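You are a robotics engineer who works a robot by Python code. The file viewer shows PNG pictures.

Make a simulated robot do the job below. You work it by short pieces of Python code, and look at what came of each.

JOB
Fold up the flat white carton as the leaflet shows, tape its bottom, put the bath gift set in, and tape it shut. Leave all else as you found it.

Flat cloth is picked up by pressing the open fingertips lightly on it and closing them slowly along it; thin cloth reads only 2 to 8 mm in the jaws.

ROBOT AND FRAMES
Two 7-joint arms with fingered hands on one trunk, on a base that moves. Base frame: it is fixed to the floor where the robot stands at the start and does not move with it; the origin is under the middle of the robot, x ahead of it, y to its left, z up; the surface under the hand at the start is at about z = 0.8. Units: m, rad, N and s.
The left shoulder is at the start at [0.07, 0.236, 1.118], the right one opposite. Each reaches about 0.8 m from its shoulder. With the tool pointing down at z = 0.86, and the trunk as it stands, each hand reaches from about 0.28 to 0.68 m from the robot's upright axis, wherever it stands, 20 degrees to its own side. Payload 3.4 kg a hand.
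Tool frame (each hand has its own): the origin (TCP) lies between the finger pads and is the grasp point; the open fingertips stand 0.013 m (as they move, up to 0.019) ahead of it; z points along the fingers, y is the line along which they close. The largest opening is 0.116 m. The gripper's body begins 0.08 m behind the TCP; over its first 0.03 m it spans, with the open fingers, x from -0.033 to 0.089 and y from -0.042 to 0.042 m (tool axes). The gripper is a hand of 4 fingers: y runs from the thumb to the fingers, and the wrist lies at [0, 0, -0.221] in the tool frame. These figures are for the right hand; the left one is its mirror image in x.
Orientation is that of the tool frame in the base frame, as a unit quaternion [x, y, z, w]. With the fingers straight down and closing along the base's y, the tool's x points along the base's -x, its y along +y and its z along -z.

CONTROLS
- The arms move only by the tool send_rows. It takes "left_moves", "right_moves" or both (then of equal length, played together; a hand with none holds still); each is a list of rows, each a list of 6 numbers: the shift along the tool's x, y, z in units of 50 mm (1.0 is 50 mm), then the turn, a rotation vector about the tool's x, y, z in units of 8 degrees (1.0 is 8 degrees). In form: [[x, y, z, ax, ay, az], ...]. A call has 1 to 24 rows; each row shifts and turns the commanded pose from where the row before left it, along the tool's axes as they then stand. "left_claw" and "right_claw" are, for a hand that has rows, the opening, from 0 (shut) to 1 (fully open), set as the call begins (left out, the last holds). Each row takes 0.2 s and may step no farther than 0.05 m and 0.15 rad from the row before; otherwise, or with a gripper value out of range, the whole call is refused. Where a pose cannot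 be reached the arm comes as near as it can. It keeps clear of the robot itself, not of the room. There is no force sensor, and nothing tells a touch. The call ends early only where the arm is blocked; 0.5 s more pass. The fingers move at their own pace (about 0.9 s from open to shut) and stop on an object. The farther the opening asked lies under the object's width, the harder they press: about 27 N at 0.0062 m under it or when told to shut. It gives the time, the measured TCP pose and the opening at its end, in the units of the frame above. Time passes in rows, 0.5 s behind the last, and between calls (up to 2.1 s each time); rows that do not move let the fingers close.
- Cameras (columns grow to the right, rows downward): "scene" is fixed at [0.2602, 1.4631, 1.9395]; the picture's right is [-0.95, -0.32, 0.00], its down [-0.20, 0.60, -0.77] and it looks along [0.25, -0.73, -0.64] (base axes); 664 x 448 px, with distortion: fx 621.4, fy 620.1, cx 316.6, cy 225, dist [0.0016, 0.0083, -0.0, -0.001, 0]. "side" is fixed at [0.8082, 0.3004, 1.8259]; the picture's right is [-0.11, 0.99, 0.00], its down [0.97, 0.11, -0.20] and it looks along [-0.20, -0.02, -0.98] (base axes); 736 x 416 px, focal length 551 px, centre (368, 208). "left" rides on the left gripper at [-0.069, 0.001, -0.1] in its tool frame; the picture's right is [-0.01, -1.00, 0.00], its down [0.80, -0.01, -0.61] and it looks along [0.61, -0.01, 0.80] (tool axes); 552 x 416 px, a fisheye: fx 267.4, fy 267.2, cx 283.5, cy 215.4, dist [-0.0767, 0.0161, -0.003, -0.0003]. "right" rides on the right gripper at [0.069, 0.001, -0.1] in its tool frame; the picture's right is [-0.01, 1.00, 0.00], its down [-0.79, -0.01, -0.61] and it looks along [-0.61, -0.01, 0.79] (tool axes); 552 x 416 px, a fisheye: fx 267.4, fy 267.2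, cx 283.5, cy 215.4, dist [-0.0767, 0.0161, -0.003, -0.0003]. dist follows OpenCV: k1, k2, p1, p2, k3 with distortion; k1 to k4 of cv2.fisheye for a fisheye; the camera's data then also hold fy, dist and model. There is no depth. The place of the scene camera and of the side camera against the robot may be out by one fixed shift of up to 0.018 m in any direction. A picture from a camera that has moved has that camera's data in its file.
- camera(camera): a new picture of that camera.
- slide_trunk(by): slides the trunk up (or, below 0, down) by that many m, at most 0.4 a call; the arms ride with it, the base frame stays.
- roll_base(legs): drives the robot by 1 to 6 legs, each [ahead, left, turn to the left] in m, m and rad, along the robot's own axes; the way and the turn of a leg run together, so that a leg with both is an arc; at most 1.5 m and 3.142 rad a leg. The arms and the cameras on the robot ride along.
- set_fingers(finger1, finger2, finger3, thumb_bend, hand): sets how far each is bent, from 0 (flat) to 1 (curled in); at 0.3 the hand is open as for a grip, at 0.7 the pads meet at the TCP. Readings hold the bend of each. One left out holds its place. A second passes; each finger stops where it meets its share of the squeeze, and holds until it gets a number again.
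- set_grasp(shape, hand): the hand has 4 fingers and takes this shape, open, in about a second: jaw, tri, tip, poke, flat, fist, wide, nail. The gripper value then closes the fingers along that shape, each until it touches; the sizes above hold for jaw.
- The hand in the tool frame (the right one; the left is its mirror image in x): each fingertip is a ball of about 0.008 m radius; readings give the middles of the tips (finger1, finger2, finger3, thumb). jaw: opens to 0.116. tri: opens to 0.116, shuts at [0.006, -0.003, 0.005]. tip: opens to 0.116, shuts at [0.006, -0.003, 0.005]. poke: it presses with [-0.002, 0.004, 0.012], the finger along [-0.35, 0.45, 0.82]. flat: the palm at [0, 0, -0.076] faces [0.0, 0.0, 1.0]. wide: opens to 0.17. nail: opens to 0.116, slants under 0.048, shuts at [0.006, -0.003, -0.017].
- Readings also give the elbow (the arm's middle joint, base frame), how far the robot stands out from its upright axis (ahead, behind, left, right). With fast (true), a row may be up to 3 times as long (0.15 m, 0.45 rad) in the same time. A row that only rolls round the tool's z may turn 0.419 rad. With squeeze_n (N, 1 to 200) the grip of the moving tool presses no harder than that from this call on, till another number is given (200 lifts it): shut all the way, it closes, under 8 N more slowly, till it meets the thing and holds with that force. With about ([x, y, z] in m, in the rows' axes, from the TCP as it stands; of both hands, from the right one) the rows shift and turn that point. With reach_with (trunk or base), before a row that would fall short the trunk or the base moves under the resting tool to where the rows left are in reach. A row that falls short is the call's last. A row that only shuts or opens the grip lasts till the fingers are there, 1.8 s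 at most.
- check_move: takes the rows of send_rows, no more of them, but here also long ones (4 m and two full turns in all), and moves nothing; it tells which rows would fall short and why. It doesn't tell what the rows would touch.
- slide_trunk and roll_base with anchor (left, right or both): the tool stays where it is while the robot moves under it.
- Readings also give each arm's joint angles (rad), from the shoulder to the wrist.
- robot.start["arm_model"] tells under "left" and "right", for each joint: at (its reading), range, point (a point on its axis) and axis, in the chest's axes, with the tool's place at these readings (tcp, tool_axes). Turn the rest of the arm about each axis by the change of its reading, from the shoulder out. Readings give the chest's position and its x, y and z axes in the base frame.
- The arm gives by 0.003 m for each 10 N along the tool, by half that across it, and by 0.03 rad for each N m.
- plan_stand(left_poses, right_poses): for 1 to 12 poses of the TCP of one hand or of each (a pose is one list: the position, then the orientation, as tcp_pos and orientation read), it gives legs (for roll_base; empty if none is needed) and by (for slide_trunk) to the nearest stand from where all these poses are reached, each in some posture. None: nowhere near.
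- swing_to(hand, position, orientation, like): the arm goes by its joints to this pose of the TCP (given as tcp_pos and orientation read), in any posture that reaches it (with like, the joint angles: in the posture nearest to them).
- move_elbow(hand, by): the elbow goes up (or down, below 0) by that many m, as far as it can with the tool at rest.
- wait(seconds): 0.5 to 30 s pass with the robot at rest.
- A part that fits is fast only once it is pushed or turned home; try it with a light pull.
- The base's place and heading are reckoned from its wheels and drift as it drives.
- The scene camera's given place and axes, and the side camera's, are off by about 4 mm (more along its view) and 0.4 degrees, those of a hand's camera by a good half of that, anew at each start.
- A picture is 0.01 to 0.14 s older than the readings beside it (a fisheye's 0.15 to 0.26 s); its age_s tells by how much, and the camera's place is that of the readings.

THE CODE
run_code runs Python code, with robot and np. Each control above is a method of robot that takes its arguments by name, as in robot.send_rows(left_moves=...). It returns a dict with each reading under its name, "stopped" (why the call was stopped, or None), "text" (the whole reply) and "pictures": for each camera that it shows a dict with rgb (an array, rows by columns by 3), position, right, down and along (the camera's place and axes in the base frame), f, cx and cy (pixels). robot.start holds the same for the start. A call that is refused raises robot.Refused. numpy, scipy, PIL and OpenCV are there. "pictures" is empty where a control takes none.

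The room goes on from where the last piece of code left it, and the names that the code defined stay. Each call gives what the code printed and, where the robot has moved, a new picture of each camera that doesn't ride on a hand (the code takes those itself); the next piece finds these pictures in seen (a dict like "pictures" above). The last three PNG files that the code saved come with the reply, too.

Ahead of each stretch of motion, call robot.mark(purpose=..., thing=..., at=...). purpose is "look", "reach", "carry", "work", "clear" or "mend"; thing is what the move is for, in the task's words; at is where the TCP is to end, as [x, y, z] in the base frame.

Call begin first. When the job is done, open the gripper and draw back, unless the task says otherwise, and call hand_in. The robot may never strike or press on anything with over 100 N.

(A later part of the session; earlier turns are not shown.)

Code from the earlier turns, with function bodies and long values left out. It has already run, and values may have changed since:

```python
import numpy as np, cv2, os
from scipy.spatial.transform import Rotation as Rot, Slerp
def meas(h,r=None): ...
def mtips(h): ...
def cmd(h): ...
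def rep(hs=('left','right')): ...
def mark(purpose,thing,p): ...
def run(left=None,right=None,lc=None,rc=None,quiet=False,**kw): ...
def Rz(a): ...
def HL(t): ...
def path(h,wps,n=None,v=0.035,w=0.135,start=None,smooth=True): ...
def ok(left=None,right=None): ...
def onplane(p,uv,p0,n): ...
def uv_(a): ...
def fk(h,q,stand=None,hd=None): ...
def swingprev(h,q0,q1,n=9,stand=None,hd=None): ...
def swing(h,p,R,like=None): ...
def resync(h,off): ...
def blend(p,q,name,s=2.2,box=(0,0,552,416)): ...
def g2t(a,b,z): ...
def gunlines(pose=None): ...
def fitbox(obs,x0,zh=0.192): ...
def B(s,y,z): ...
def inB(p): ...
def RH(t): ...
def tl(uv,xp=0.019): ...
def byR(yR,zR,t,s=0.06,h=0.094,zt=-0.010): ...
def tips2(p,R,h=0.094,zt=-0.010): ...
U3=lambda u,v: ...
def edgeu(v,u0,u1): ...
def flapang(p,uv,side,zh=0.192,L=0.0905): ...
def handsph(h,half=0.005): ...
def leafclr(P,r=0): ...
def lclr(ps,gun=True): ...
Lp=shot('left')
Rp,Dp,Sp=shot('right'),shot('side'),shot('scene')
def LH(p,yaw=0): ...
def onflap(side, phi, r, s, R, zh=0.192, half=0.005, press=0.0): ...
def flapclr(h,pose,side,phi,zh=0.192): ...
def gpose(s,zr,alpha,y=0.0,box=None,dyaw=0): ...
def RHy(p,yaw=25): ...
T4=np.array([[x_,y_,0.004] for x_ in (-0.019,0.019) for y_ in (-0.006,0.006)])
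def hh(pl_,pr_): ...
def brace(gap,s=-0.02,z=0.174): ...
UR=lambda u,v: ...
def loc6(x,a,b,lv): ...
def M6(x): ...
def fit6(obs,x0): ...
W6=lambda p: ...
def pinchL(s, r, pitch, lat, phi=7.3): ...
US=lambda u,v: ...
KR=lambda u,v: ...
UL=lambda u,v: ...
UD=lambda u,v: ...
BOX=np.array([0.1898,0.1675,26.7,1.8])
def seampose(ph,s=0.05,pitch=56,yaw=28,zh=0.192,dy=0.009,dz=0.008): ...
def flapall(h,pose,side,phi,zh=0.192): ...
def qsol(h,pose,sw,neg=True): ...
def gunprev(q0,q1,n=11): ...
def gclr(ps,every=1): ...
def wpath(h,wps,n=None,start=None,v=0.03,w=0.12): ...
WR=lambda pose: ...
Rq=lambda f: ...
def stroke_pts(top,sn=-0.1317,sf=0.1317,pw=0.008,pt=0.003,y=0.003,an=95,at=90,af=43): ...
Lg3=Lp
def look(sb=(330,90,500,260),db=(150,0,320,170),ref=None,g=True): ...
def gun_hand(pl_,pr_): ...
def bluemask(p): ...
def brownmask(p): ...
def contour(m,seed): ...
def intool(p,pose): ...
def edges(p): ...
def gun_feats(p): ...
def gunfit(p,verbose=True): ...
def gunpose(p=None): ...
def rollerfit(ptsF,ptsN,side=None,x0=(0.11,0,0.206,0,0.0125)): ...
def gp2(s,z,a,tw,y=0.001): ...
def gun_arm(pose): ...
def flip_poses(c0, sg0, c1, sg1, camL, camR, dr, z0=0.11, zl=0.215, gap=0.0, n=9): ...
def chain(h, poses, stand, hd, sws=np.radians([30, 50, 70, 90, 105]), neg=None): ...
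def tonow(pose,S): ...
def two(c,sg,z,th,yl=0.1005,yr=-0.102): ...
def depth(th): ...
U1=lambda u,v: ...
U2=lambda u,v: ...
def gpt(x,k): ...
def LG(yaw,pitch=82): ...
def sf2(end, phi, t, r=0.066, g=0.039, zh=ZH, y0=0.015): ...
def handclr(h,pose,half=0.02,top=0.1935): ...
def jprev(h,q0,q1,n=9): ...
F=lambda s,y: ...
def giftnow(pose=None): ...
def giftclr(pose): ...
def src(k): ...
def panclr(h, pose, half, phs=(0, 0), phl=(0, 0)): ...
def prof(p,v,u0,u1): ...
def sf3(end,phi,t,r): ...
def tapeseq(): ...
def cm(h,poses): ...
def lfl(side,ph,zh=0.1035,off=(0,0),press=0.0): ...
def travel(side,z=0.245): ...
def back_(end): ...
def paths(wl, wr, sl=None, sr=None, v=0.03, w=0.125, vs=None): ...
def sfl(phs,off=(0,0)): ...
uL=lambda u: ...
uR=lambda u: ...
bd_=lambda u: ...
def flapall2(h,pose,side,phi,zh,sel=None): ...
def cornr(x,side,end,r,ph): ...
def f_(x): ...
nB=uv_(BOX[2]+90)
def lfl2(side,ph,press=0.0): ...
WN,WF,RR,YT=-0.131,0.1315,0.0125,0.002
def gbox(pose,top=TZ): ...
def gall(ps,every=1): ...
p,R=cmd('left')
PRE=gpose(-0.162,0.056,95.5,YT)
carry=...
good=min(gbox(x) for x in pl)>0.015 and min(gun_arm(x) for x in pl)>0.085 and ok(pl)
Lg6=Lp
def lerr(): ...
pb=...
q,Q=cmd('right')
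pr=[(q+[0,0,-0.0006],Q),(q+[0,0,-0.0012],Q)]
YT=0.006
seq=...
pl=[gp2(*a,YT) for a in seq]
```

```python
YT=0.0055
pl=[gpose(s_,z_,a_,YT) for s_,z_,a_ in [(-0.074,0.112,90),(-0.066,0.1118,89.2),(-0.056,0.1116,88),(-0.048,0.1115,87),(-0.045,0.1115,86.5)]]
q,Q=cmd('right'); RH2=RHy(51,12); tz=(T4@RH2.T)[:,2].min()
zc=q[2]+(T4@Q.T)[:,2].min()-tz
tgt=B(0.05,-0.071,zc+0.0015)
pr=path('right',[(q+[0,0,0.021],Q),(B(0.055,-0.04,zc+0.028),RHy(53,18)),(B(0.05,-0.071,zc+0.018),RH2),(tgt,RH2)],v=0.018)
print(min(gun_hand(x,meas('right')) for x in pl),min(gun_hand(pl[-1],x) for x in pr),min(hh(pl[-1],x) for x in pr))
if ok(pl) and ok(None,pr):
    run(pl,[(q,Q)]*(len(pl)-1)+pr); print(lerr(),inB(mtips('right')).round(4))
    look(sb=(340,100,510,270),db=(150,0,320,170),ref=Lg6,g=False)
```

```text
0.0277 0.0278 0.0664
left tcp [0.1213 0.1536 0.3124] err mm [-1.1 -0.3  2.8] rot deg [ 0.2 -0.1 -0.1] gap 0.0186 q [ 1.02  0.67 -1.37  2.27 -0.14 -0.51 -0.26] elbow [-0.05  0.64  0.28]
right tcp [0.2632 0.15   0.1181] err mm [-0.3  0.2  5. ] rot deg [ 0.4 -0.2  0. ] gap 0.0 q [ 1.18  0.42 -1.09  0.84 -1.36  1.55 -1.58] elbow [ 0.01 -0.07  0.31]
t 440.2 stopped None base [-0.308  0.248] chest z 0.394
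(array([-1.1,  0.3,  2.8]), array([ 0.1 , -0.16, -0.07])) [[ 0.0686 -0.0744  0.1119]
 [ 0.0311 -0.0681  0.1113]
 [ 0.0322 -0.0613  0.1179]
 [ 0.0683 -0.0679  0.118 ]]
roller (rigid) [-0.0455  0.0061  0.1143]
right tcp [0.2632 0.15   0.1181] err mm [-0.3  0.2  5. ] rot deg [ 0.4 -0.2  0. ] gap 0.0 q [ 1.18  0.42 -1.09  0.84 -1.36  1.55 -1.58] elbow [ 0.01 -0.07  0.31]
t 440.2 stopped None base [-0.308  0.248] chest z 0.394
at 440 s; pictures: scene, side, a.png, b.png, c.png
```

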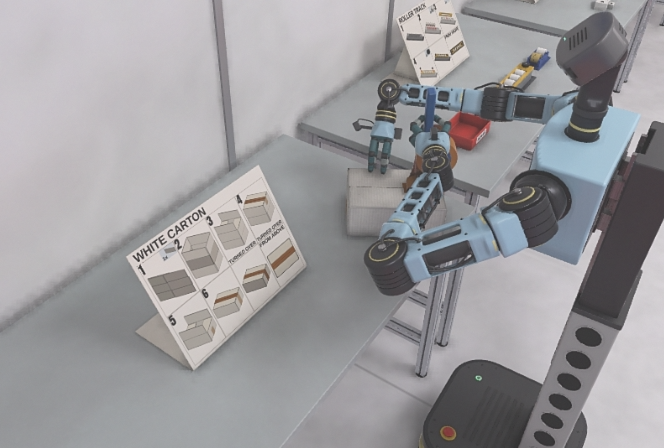

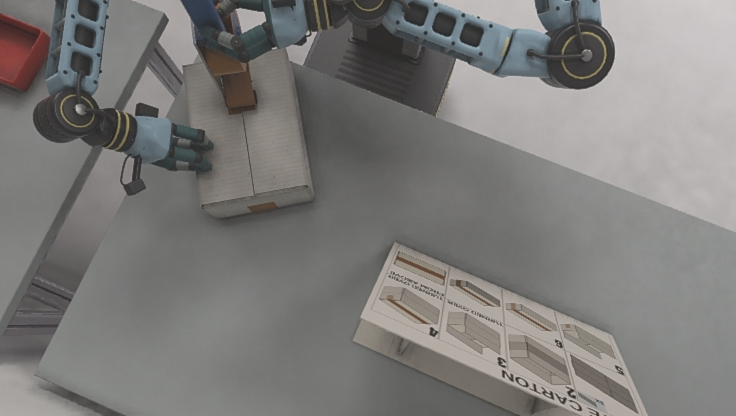

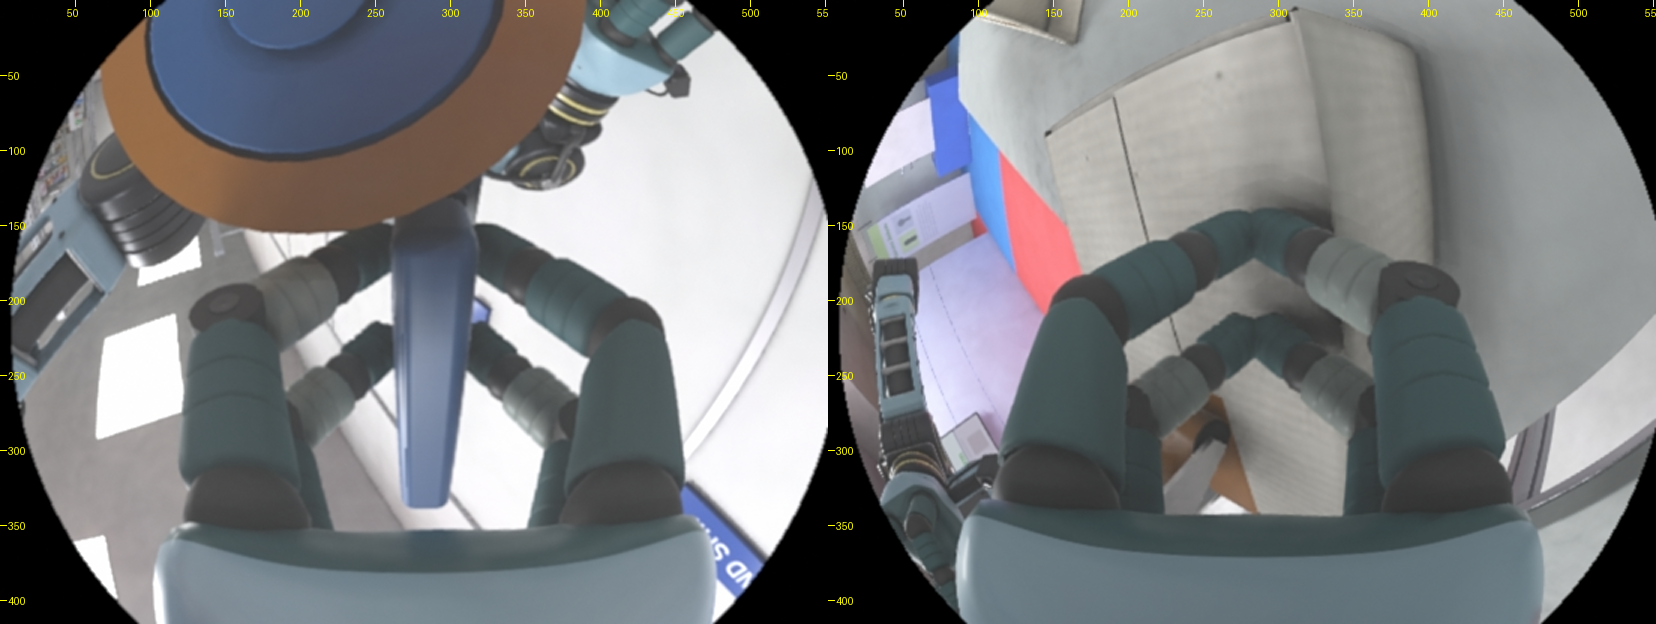

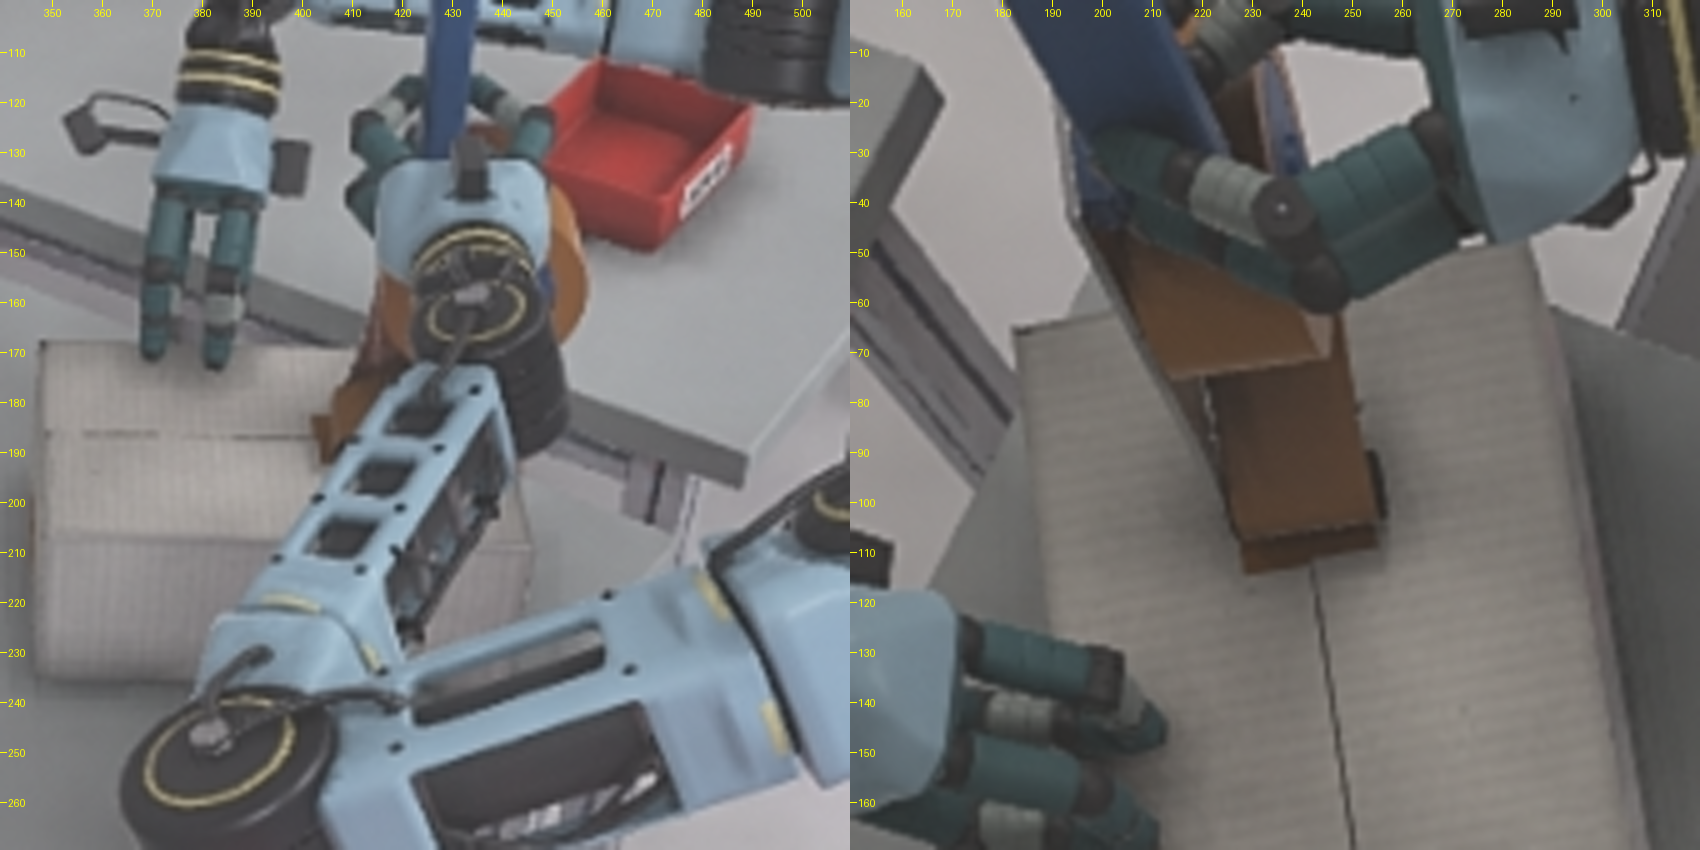

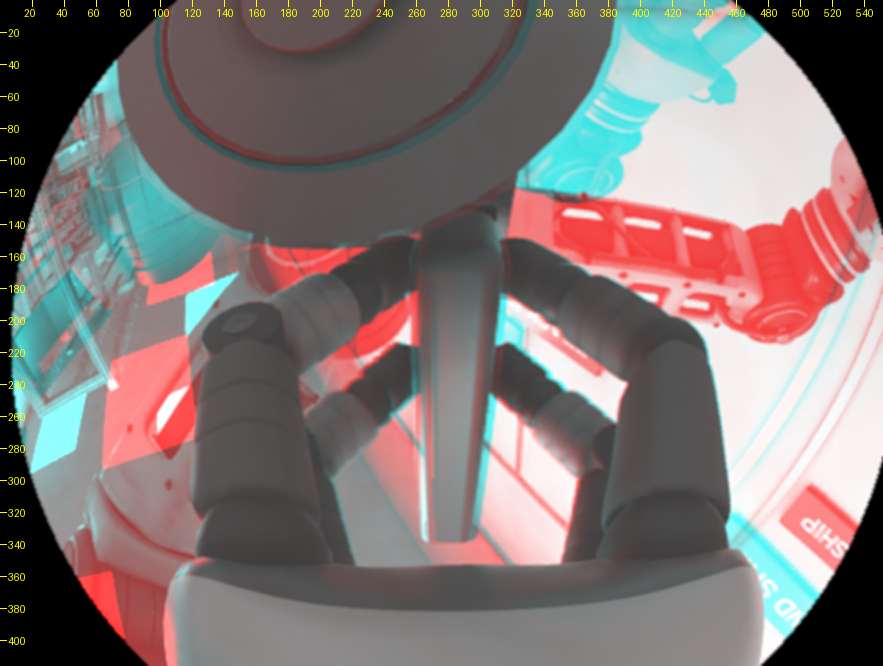

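```python
rep(); print(lerr())
def gtrue(s,z,a,tw,y=None): return gp2(s,z,a,tw,YT if y is None else y)
W_=WF
top_seq=[(0.0,0.1115,85,0),(0.05,0.1115,81,0.3),(0.075,0.1118,72,1.8),(0.095,0.1125,60,3.8),(0.110,0.1132,49,5.8),(0.121,0.1138,43,6.5)]
wp=[gtrue(*a) for a in top_seq]
pl=path('left',wp,v=0.017,w=0.07); print(len(pl))
gall(pl,2); print(ok(pl))
edge_seq=[(0.127,0.1145,42,5),(0.134,0.1168,41,1.5),(0.142,0.116,40,0),(0.148,0.108,40,-1),(0.147,0.099,40,-3.5),(0.1445,0.093,40,-8),(0.143,0.089,40,-13),(0.143,0.055,40,-13)]
gall([gtrue(*a) for a in edge_seq]); print(ok(pl[::2]+[gtrue(*a) for a in edge_seq[:5]]))
```

```text
left tcp [0.1213 0.1536 0.3124] err mm [-1.1 -0.3  2.8] rot deg [ 0.2 -0.1 -0.1] gap 0.0186 q [ 1.02  0.67 -1.37  2.27 -0.14 -0.51 -0.26] elbow [-0.05  0.64  0.28]
right tcp [0.2632 0.15   0.1181] err mm [-0.3  0.2  5. ] rot deg [ 0.4 -0.2  0. ] gap 0.0 q [ 1.18  0.42 -1.09  0.84 -1.36  1.55 -1.58] elbow [ 0.01 -0.07  0.31]
t 440.2 stopped None base [-0.308  0.248] chest z 0.394
(array([-1.1,  0.3,  2.8]), array([ 0.1 , -0.16, -0.07]))
21
rol [-0.042  0.005  0.111] zmin 0.100 xmin 0.040 box 0.000 leaf 0.339 rhand 0.0653 rarm 0.139 hh 0.1361 wr [0.01 0.34 0.31] D 0.303
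rol [-0.018  0.005  0.111] zmin 0.100 xmin 0.062 box 0.000 leaf 0.320 rhand 0.046 rarm 0.146 hh 0.1243 wr [0.03 0.36 0.31] D 0.316
rol [0.011 0.006 0.111] zmin 0.100 xmin 0.088 box 0.000 leaf 0.296 rhand 0.0305 rarm 0.154 hh 0.1145 wr [0.06 0.37 0.31] D 0.334
rol [0.038 0.006 0.112] zmin 0.100 xmin 0.115 box 0.000 leaf 0.267 rhand 0.023 rarm 0.162 hh 0.1118 wr [0.09 0.39 0.31] D 0.355
rol [0.06  0.006 0.111] zmin 0.100 xmin 0.139 box 0.000 leaf 0.238 rhand 0.0203 rarm 0.169 hh 0.1158 wr [0.11 0.41 0.31] D 0.378
rol [0.079 0.006 0.111] zmin 0.099 xmin 0.162 box 0.000 leaf 0.209 rhand 0.021 rarm 0.175 hh 0.1188 wr [0.14 0.43 0.31] D 0.402
rol [0.094 0.006 0.11 ] zmin 0.099 xmin 0.184 box 0.000 leaf 0.179 rhand 0.027 rarm 0.183 hh 0.1256 wr [0.17 0.45 0.31] D 0.428
rol [0.108 0.005 0.108] zmin 0.097 xmin 0.206 box 0.000 leaf 0.147 rhand 0.0302 rarm 0.19 hh 0.1353 wr [0.2  0.46 0.3 ] D 0.456
rol [0.121 0.005 0.105] zmin 0.094 xmin 0.228 box 0.000 leaf 0.114 rhand 0.0371 rarm 0.197 hh 0.148 wr [0.23 0.48 0.29] D 0.484
rol [0.134 0.005 0.102] zmin 0.091 xmin 0.250 box 0.000 leaf 0.081 rhand 0.0472 rarm 0.208 hh 0.164 wr [0.25 0.5  0.28] D 0.513
rol [0.14  0.005 0.101] zmin 0.090 xmin 0.258 box 0.000 leaf 0.068 rhand 0.0531 rarm 0.213 hh 0.171 wr [0.26 0.51 0.27] D 0.524
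True
rol [0.141 0.006 0.104] zmin 0.093 xmin 0.263 box 0.000 leaf 0.060 rhand 0.0586 rarm 0.215 hh 0.1774 wr [0.27 0.51 0.27] D 0.532
rol [0.138 0.006 0.114] zmin 0.102 xmin 0.269 box 0.001 leaf 0.051 rhand 0.0643 rarm 0.217 hh 0.1842 wr [0.28 0.52 0.27] D 0.540
rol [0.142 0.006 0.116] zmin 0.104 xmin 0.276 box 0.005 leaf 0.041 rhand 0.0669 rarm 0.222 hh 0.1902 wr [0.29 0.52 0.27] D 0.550
rol [0.145 0.005 0.11 ] zmin 0.099 xmin 0.279 box 0.004 leaf 0.033 rhand 0.0704 rarm 0.226 hh 0.1921 wr [0.29 0.52 0.26] D 0.557
rol [0.138 0.005 0.107] zmin 0.096 xmin 0.272 box 0.000 leaf 0.032 rhand 0.0648 rarm 0.226 hh 0.1892 wr [0.29 0.52 0.25] D 0.558
rol [0.125 0.005 0.112] zmin 0.101 xmin 0.261 box 0.000 leaf 0.030 rhand 0.0545 rarm 0.224 hh 0.1862 wr [0.29 0.52 0.25] D 0.558
rol [0.112 0.005 0.122] zmin 0.110 xmin 0.250 box 0.006 leaf 0.027 rhand 0.0447 rarm 0.22 hh 0.1844 wr [0.29 0.52 0.24] D 0.558
rol [0.112 0.005 0.088] zmin 0.076 xmin 0.250 box 0.000 leaf 0.017 rhand 0.0524 rarm 0.23 hh 0.1761 wr [0.29 0.52 0.21] D 0.568
True
at 440 s; pictures: scene, side
```

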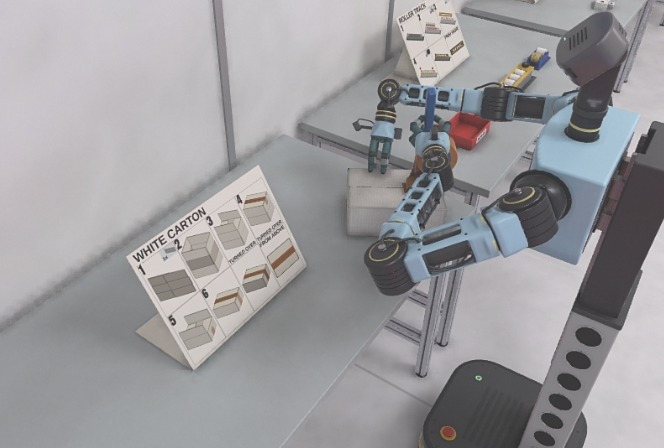

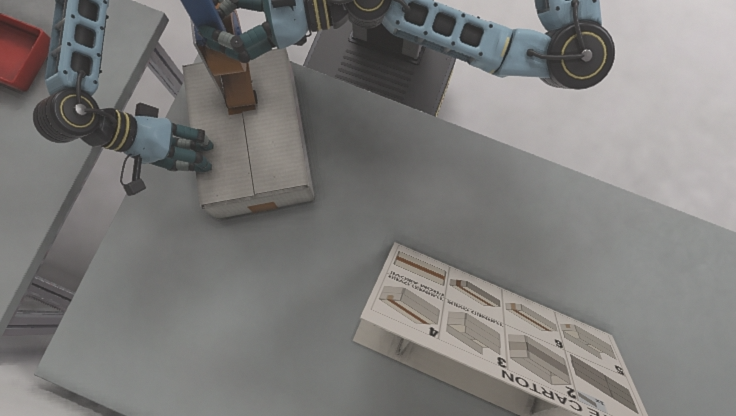

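```python
def gp3(s,z,a,tw,dy=0.0,y=None):
    y=YT if y is None else y
    return gpose(s,z,a,y,dyaw=dy)[0],gpose(s,z,a+tw,y,dyaw=dy)[1]
top_seq=[(0.0,0.1115,85,0,0),(0.05,0.1115,81,0.3,0),(0.075,0.1118,72,1.8,0.3),(0.095,0.1125,61,3.8,0.8),(0.110,0.1132,51,5.8,1.3),(0.121,0.1138,45,6.5,1.5)]
pl=path('left',[gp3(*a) for a in top_seq],v=0.017,w=0.07); print(len(pl))
if ok(pl):
    run(pl); print(lerr())
    look(sb=(290,90,460,260),db=(150,30,350,230),ref=Lg6,g=False)
```

```text
21
left tcp [0.3767 0.3197 0.2771] err mm [0.7 0.6 0.5] rot deg [-1.   1.   0.1] gap 0.0164 q [ 1.33  0.64 -1.55  1.19  0.26  0.48  0.26] elbow [-0.02  0.63  0.34]
t 444.8 stopped None base [-0.308  0.248] chest z 0.394
(array([0.9, 0.2, 0.5]), array([-0.36,  1.38,  0.14]))
roller (rigid) [0.1369 0.0048 0.1047]
right tcp [0.2634 0.15   0.118 ] err mm [-0.1  0.3  4.9] rot deg [ 0.2 -0.4  0. ] gap 0.0 q [ 1.18  0.42 -1.09  0.84 -1.36  1.55 -1.58] elbow [ 0.02 -0.07  0.31]
t 444.8 stopped None base [-0.308  0.248] chest z 0.394
at 445 s; pictures: scene, side, a.png, b.png, c.png
```

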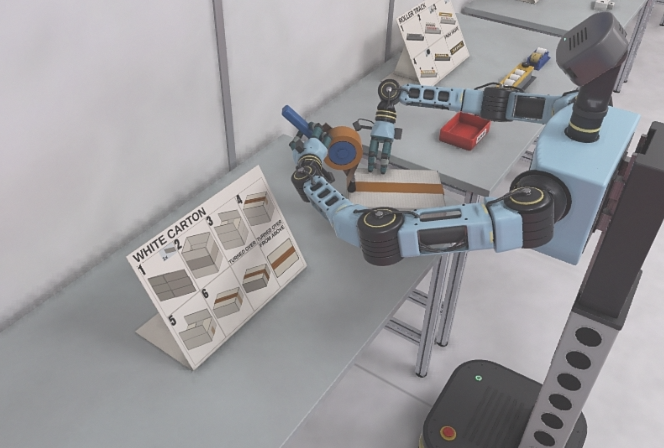

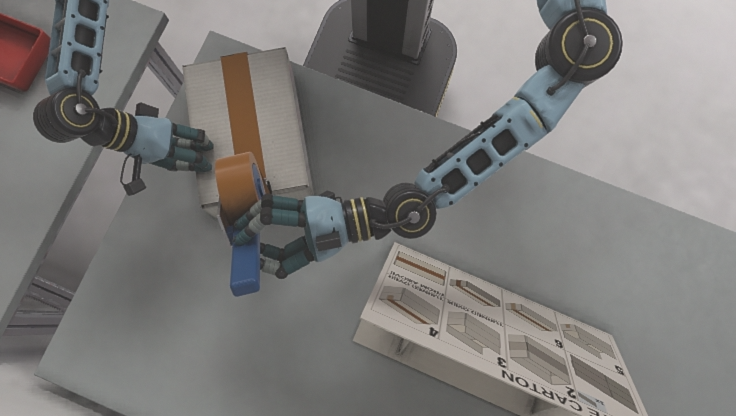

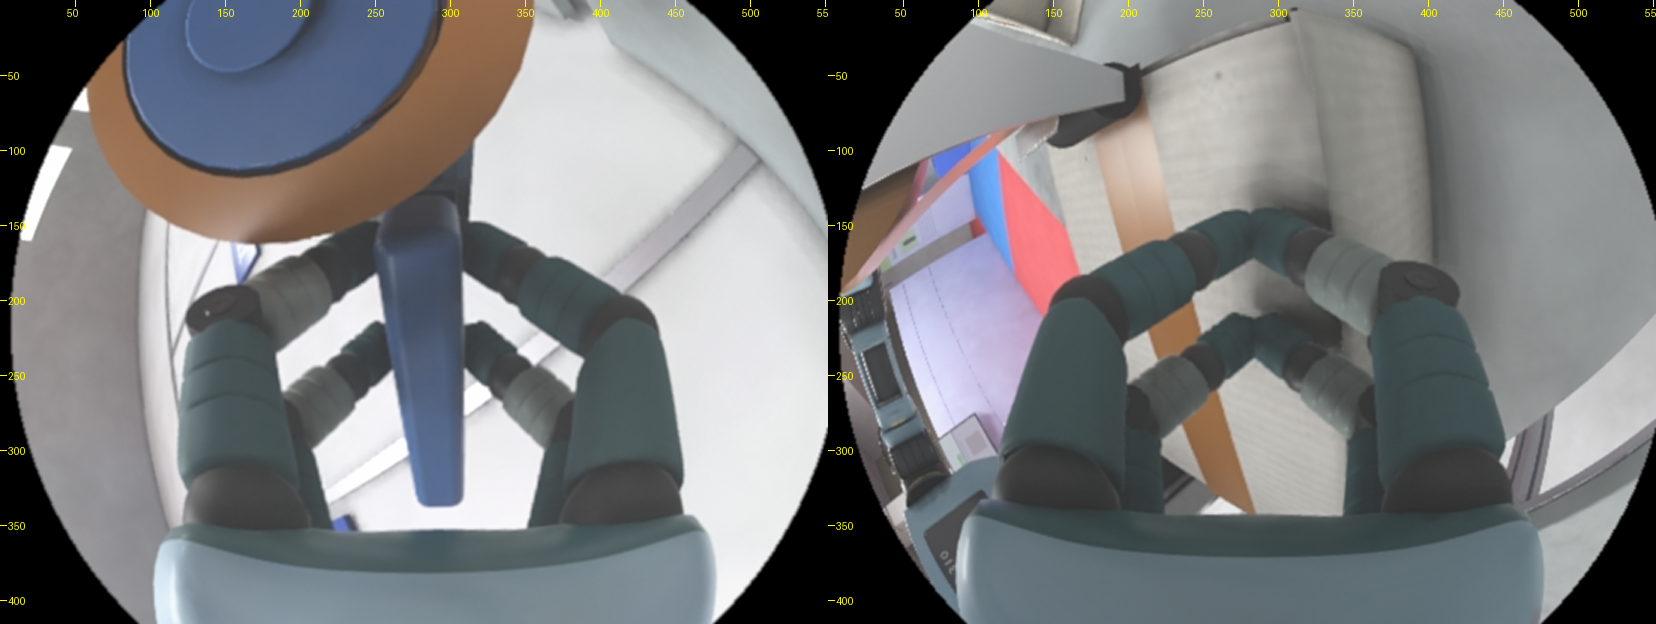

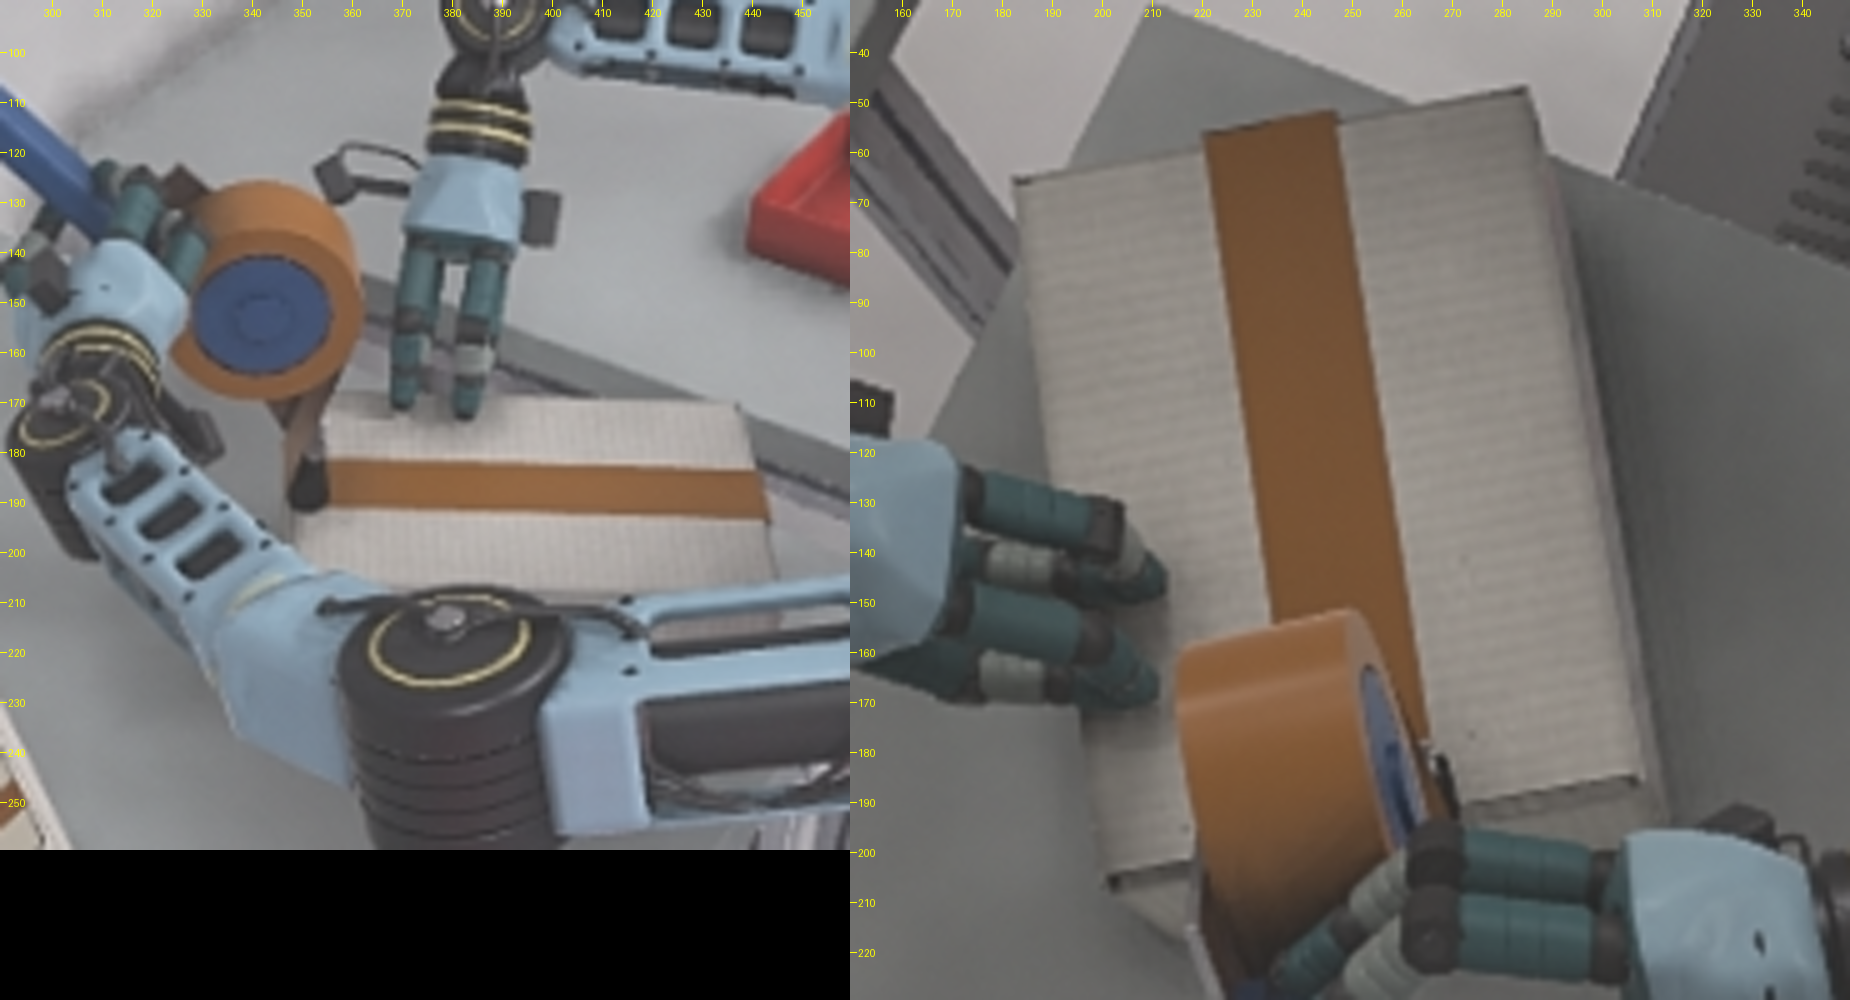

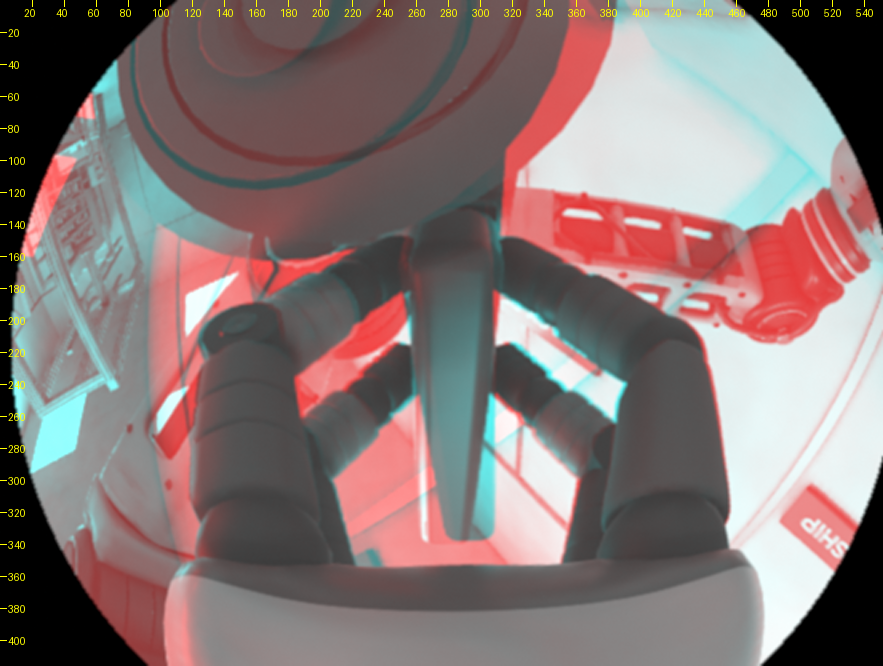

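```python
edge=[(0.125,0.1138,44,6.5),(0.130,0.1145,43.2,5),(0.135,0.1165,42.5,2),(0.143,0.1165,42,0.3),(0.149,0.110,42,-0.5),(0.150,0.102,42,-2),(0.148,0.096,42,-4)]
pl=[gp3(*a,1.5) for a in edge]; print(lclr(pl)[0])
if ok(pl):
    run(pl); print(lerr())
    look(sb=(290,110,420,260),db=(180,130,330,280),ref=Lg6,g=False)
```

```text
[0.07  0.063 0.057 0.048 0.04  0.037 0.037]
left tcp [0.4036 0.3393 0.2521] err mm [-2.1  1.  -0.5] rot deg [ 0.1 -0.1  0.1] gap 0.0183 q [ 1.33  0.52 -1.61  0.91  0.29  0.65  0.46] elbow [-0.    0.61  0.33]
t 447.6 stopped None base [-0.308  0.248] chest z 0.393
(array([-1.2,  2. , -0.5]), array([-0.  , -0.14,  0.09]))
roller (rigid) [0.1365 0.007  0.1042]
right tcp [0.2635 0.1501 0.1179] err mm [-0.   0.3  4.8] rot deg [ 0.1 -0.3 -0.1] gap 0.0 q [ 1.18  0.42 -1.09  0.85 -1.36  1.55 -1.57] elbow [ 0.02 -0.07  0.31]
t 447.6 stopped None base [-0.308  0.248] chest z 0.393
at 448 s; pictures: scene, side, a.png, b.png, c.png
```

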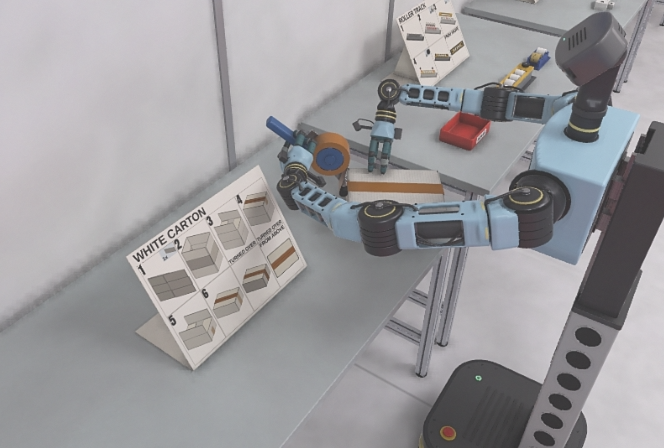

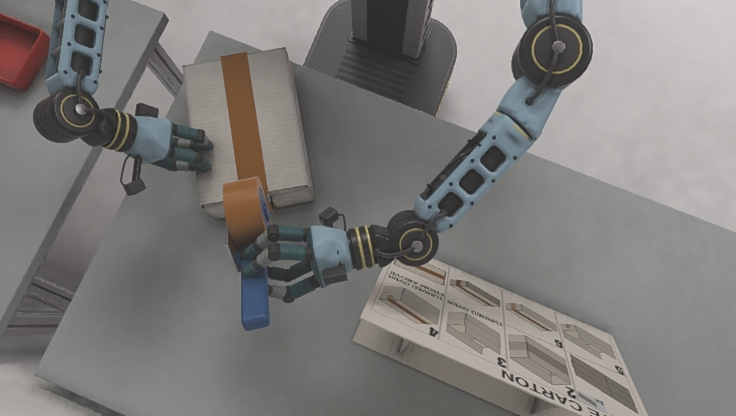

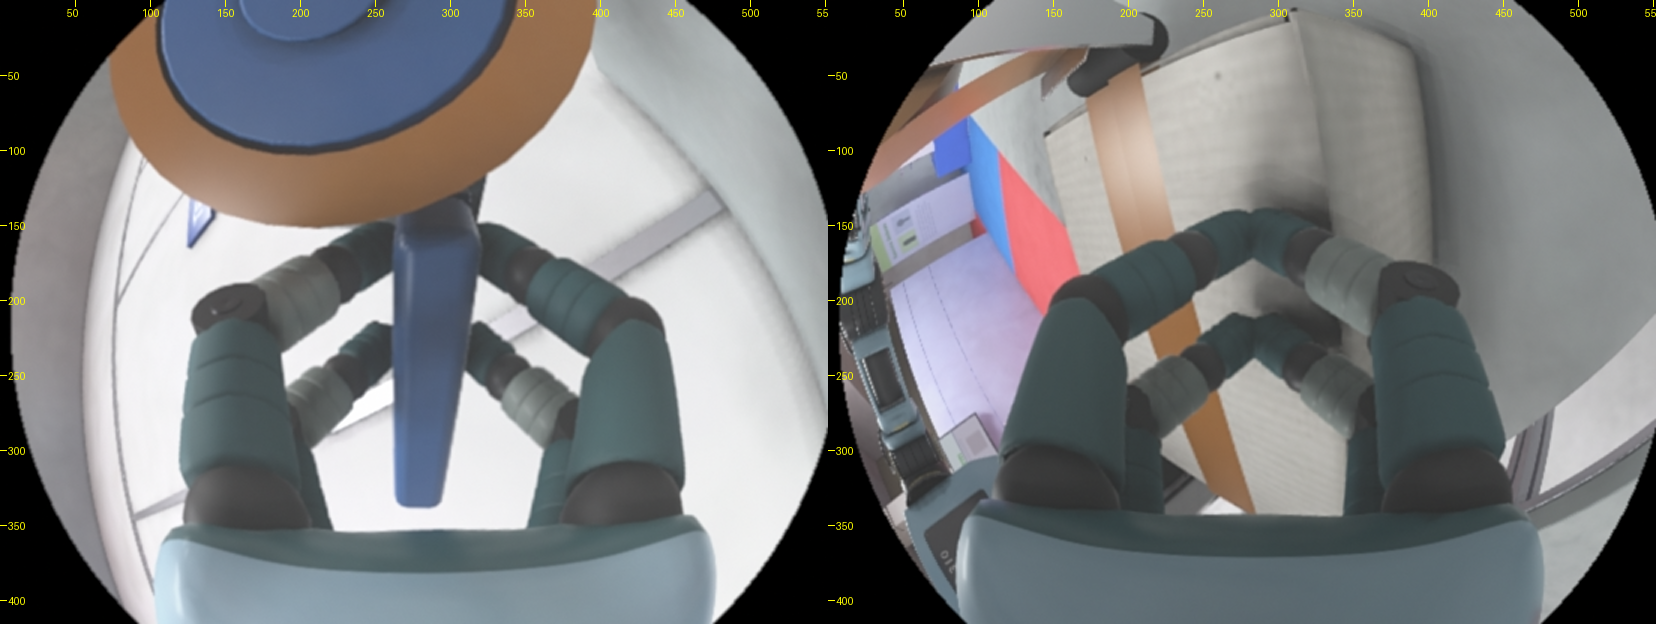

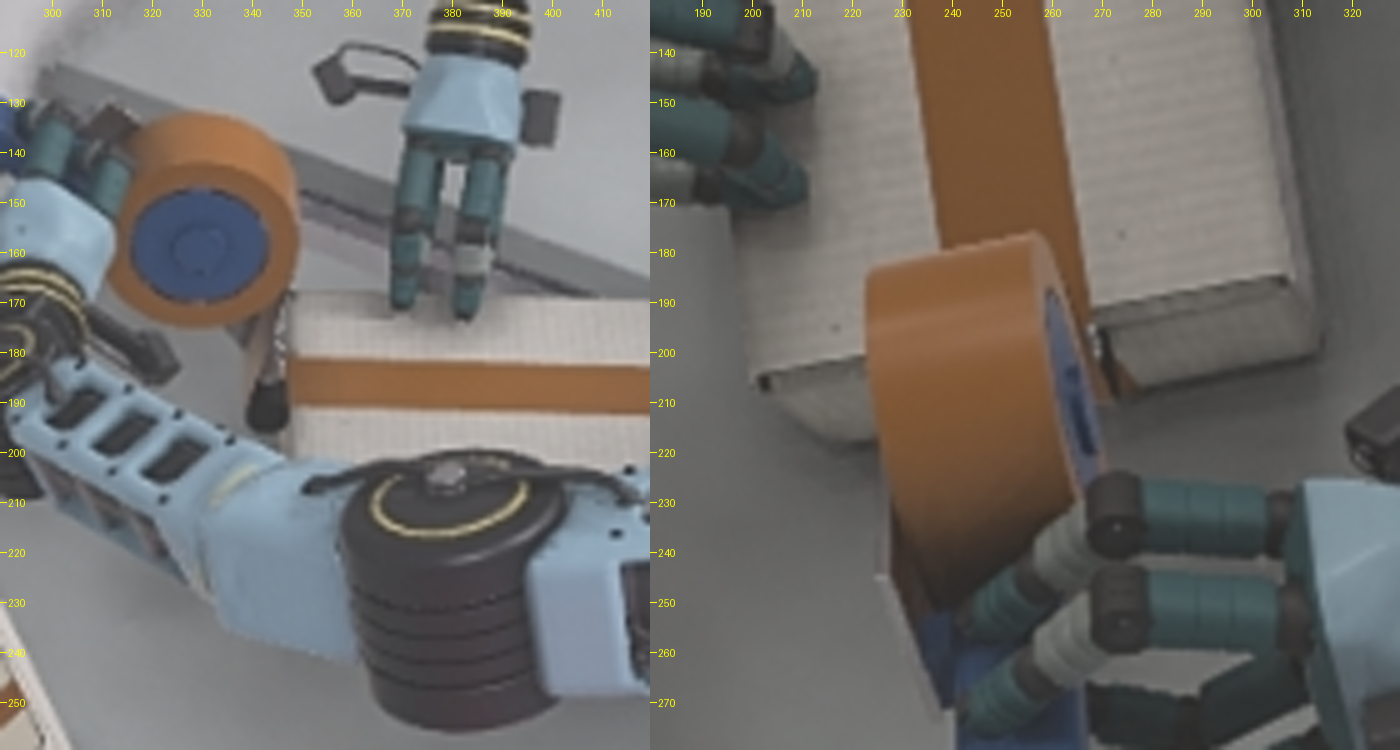

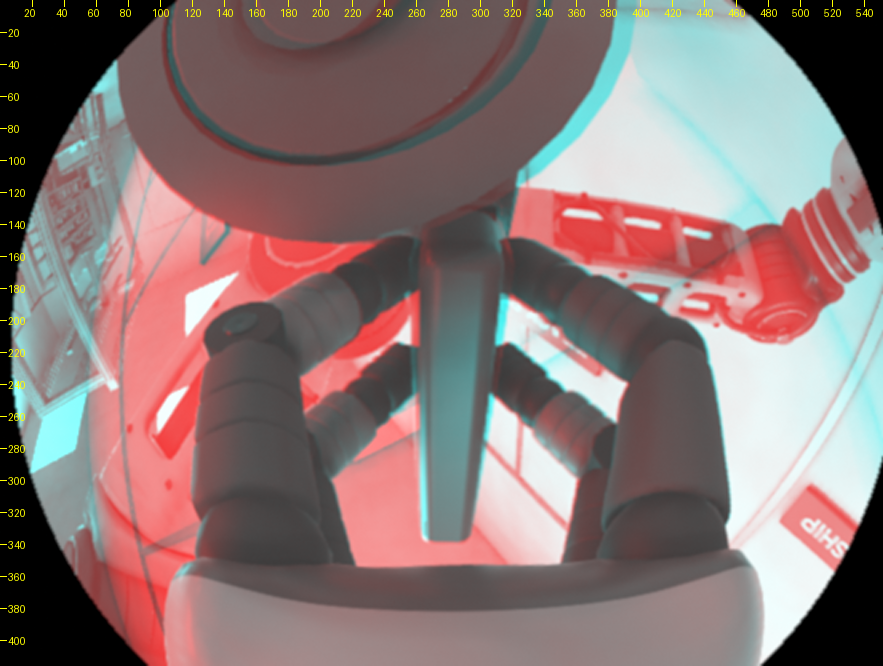

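```python
print(inB(onplane(Sp,(343,191.5),B(0,0.031,0),nB)).round(4))
seq=[(0.1465,0.092,42,-5.5),(0.145,0.0885,42,-8),(0.144,0.087,42,-11),(0.143,0.0865,42,-13.5),(0.143,0.0865,42,-14)]
pl=[gp3(*a,1.5) for a in seq]; print(lclr(pl)[0])
q,Q=cmd('right'); pr=[(q+[0,0,-0.0006],Q),(q+[0,0,-0.0012],Q)]
if ok(pl):
    run(pl,pr); print(lerr())
    look(sb=(290,110,420,260),db=(180,130,330,280),ref=Lg6,g=False)
```

```text
[0.1421 0.031  0.1049]
[0.037 0.037 0.036 0.035 0.035]
left tcp [0.4033 0.3387 0.2427] err mm [ 1.8  3.1 -0.4] rot deg [ 1.  -1.3 -0. ] gap 0.0194 q [ 1.32  0.51 -1.63  0.9   0.32  0.65  0.58] elbow [-0.    0.6   0.33]
right tcp [0.263  0.1495 0.1179] err mm [-0.5 -0.3  6. ] rot deg [ 0.2 -0.2  0.2] gap 0.0 q [ 1.18  0.42 -1.09  0.83 -1.36  1.55 -1.58] elbow [ 0.02 -0.07  0.31]
t 449.1 stopped None base [-0.308  0.248] chest z 0.395
(array([ 3.1,  1.7, -0.4]), array([ 0.12, -1.67, -0.01]))
roller (rigid) [0.1156 0.0065 0.1161]
right tcp [0.263  0.1495 0.1179] err mm [-0.5 -0.3  6. ] rot deg [ 0.2 -0.2  0.2] gap 0.0 q [ 1.18  0.42 -1.09  0.83 -1.36  1.55 -1.58] elbow [ 0.02 -0.07  0.31]
t 449.1 stopped None base [-0.308  0.248] chest z 0.395
at 449 s; pictures: scene, side, a.png, b.png, c.png
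```

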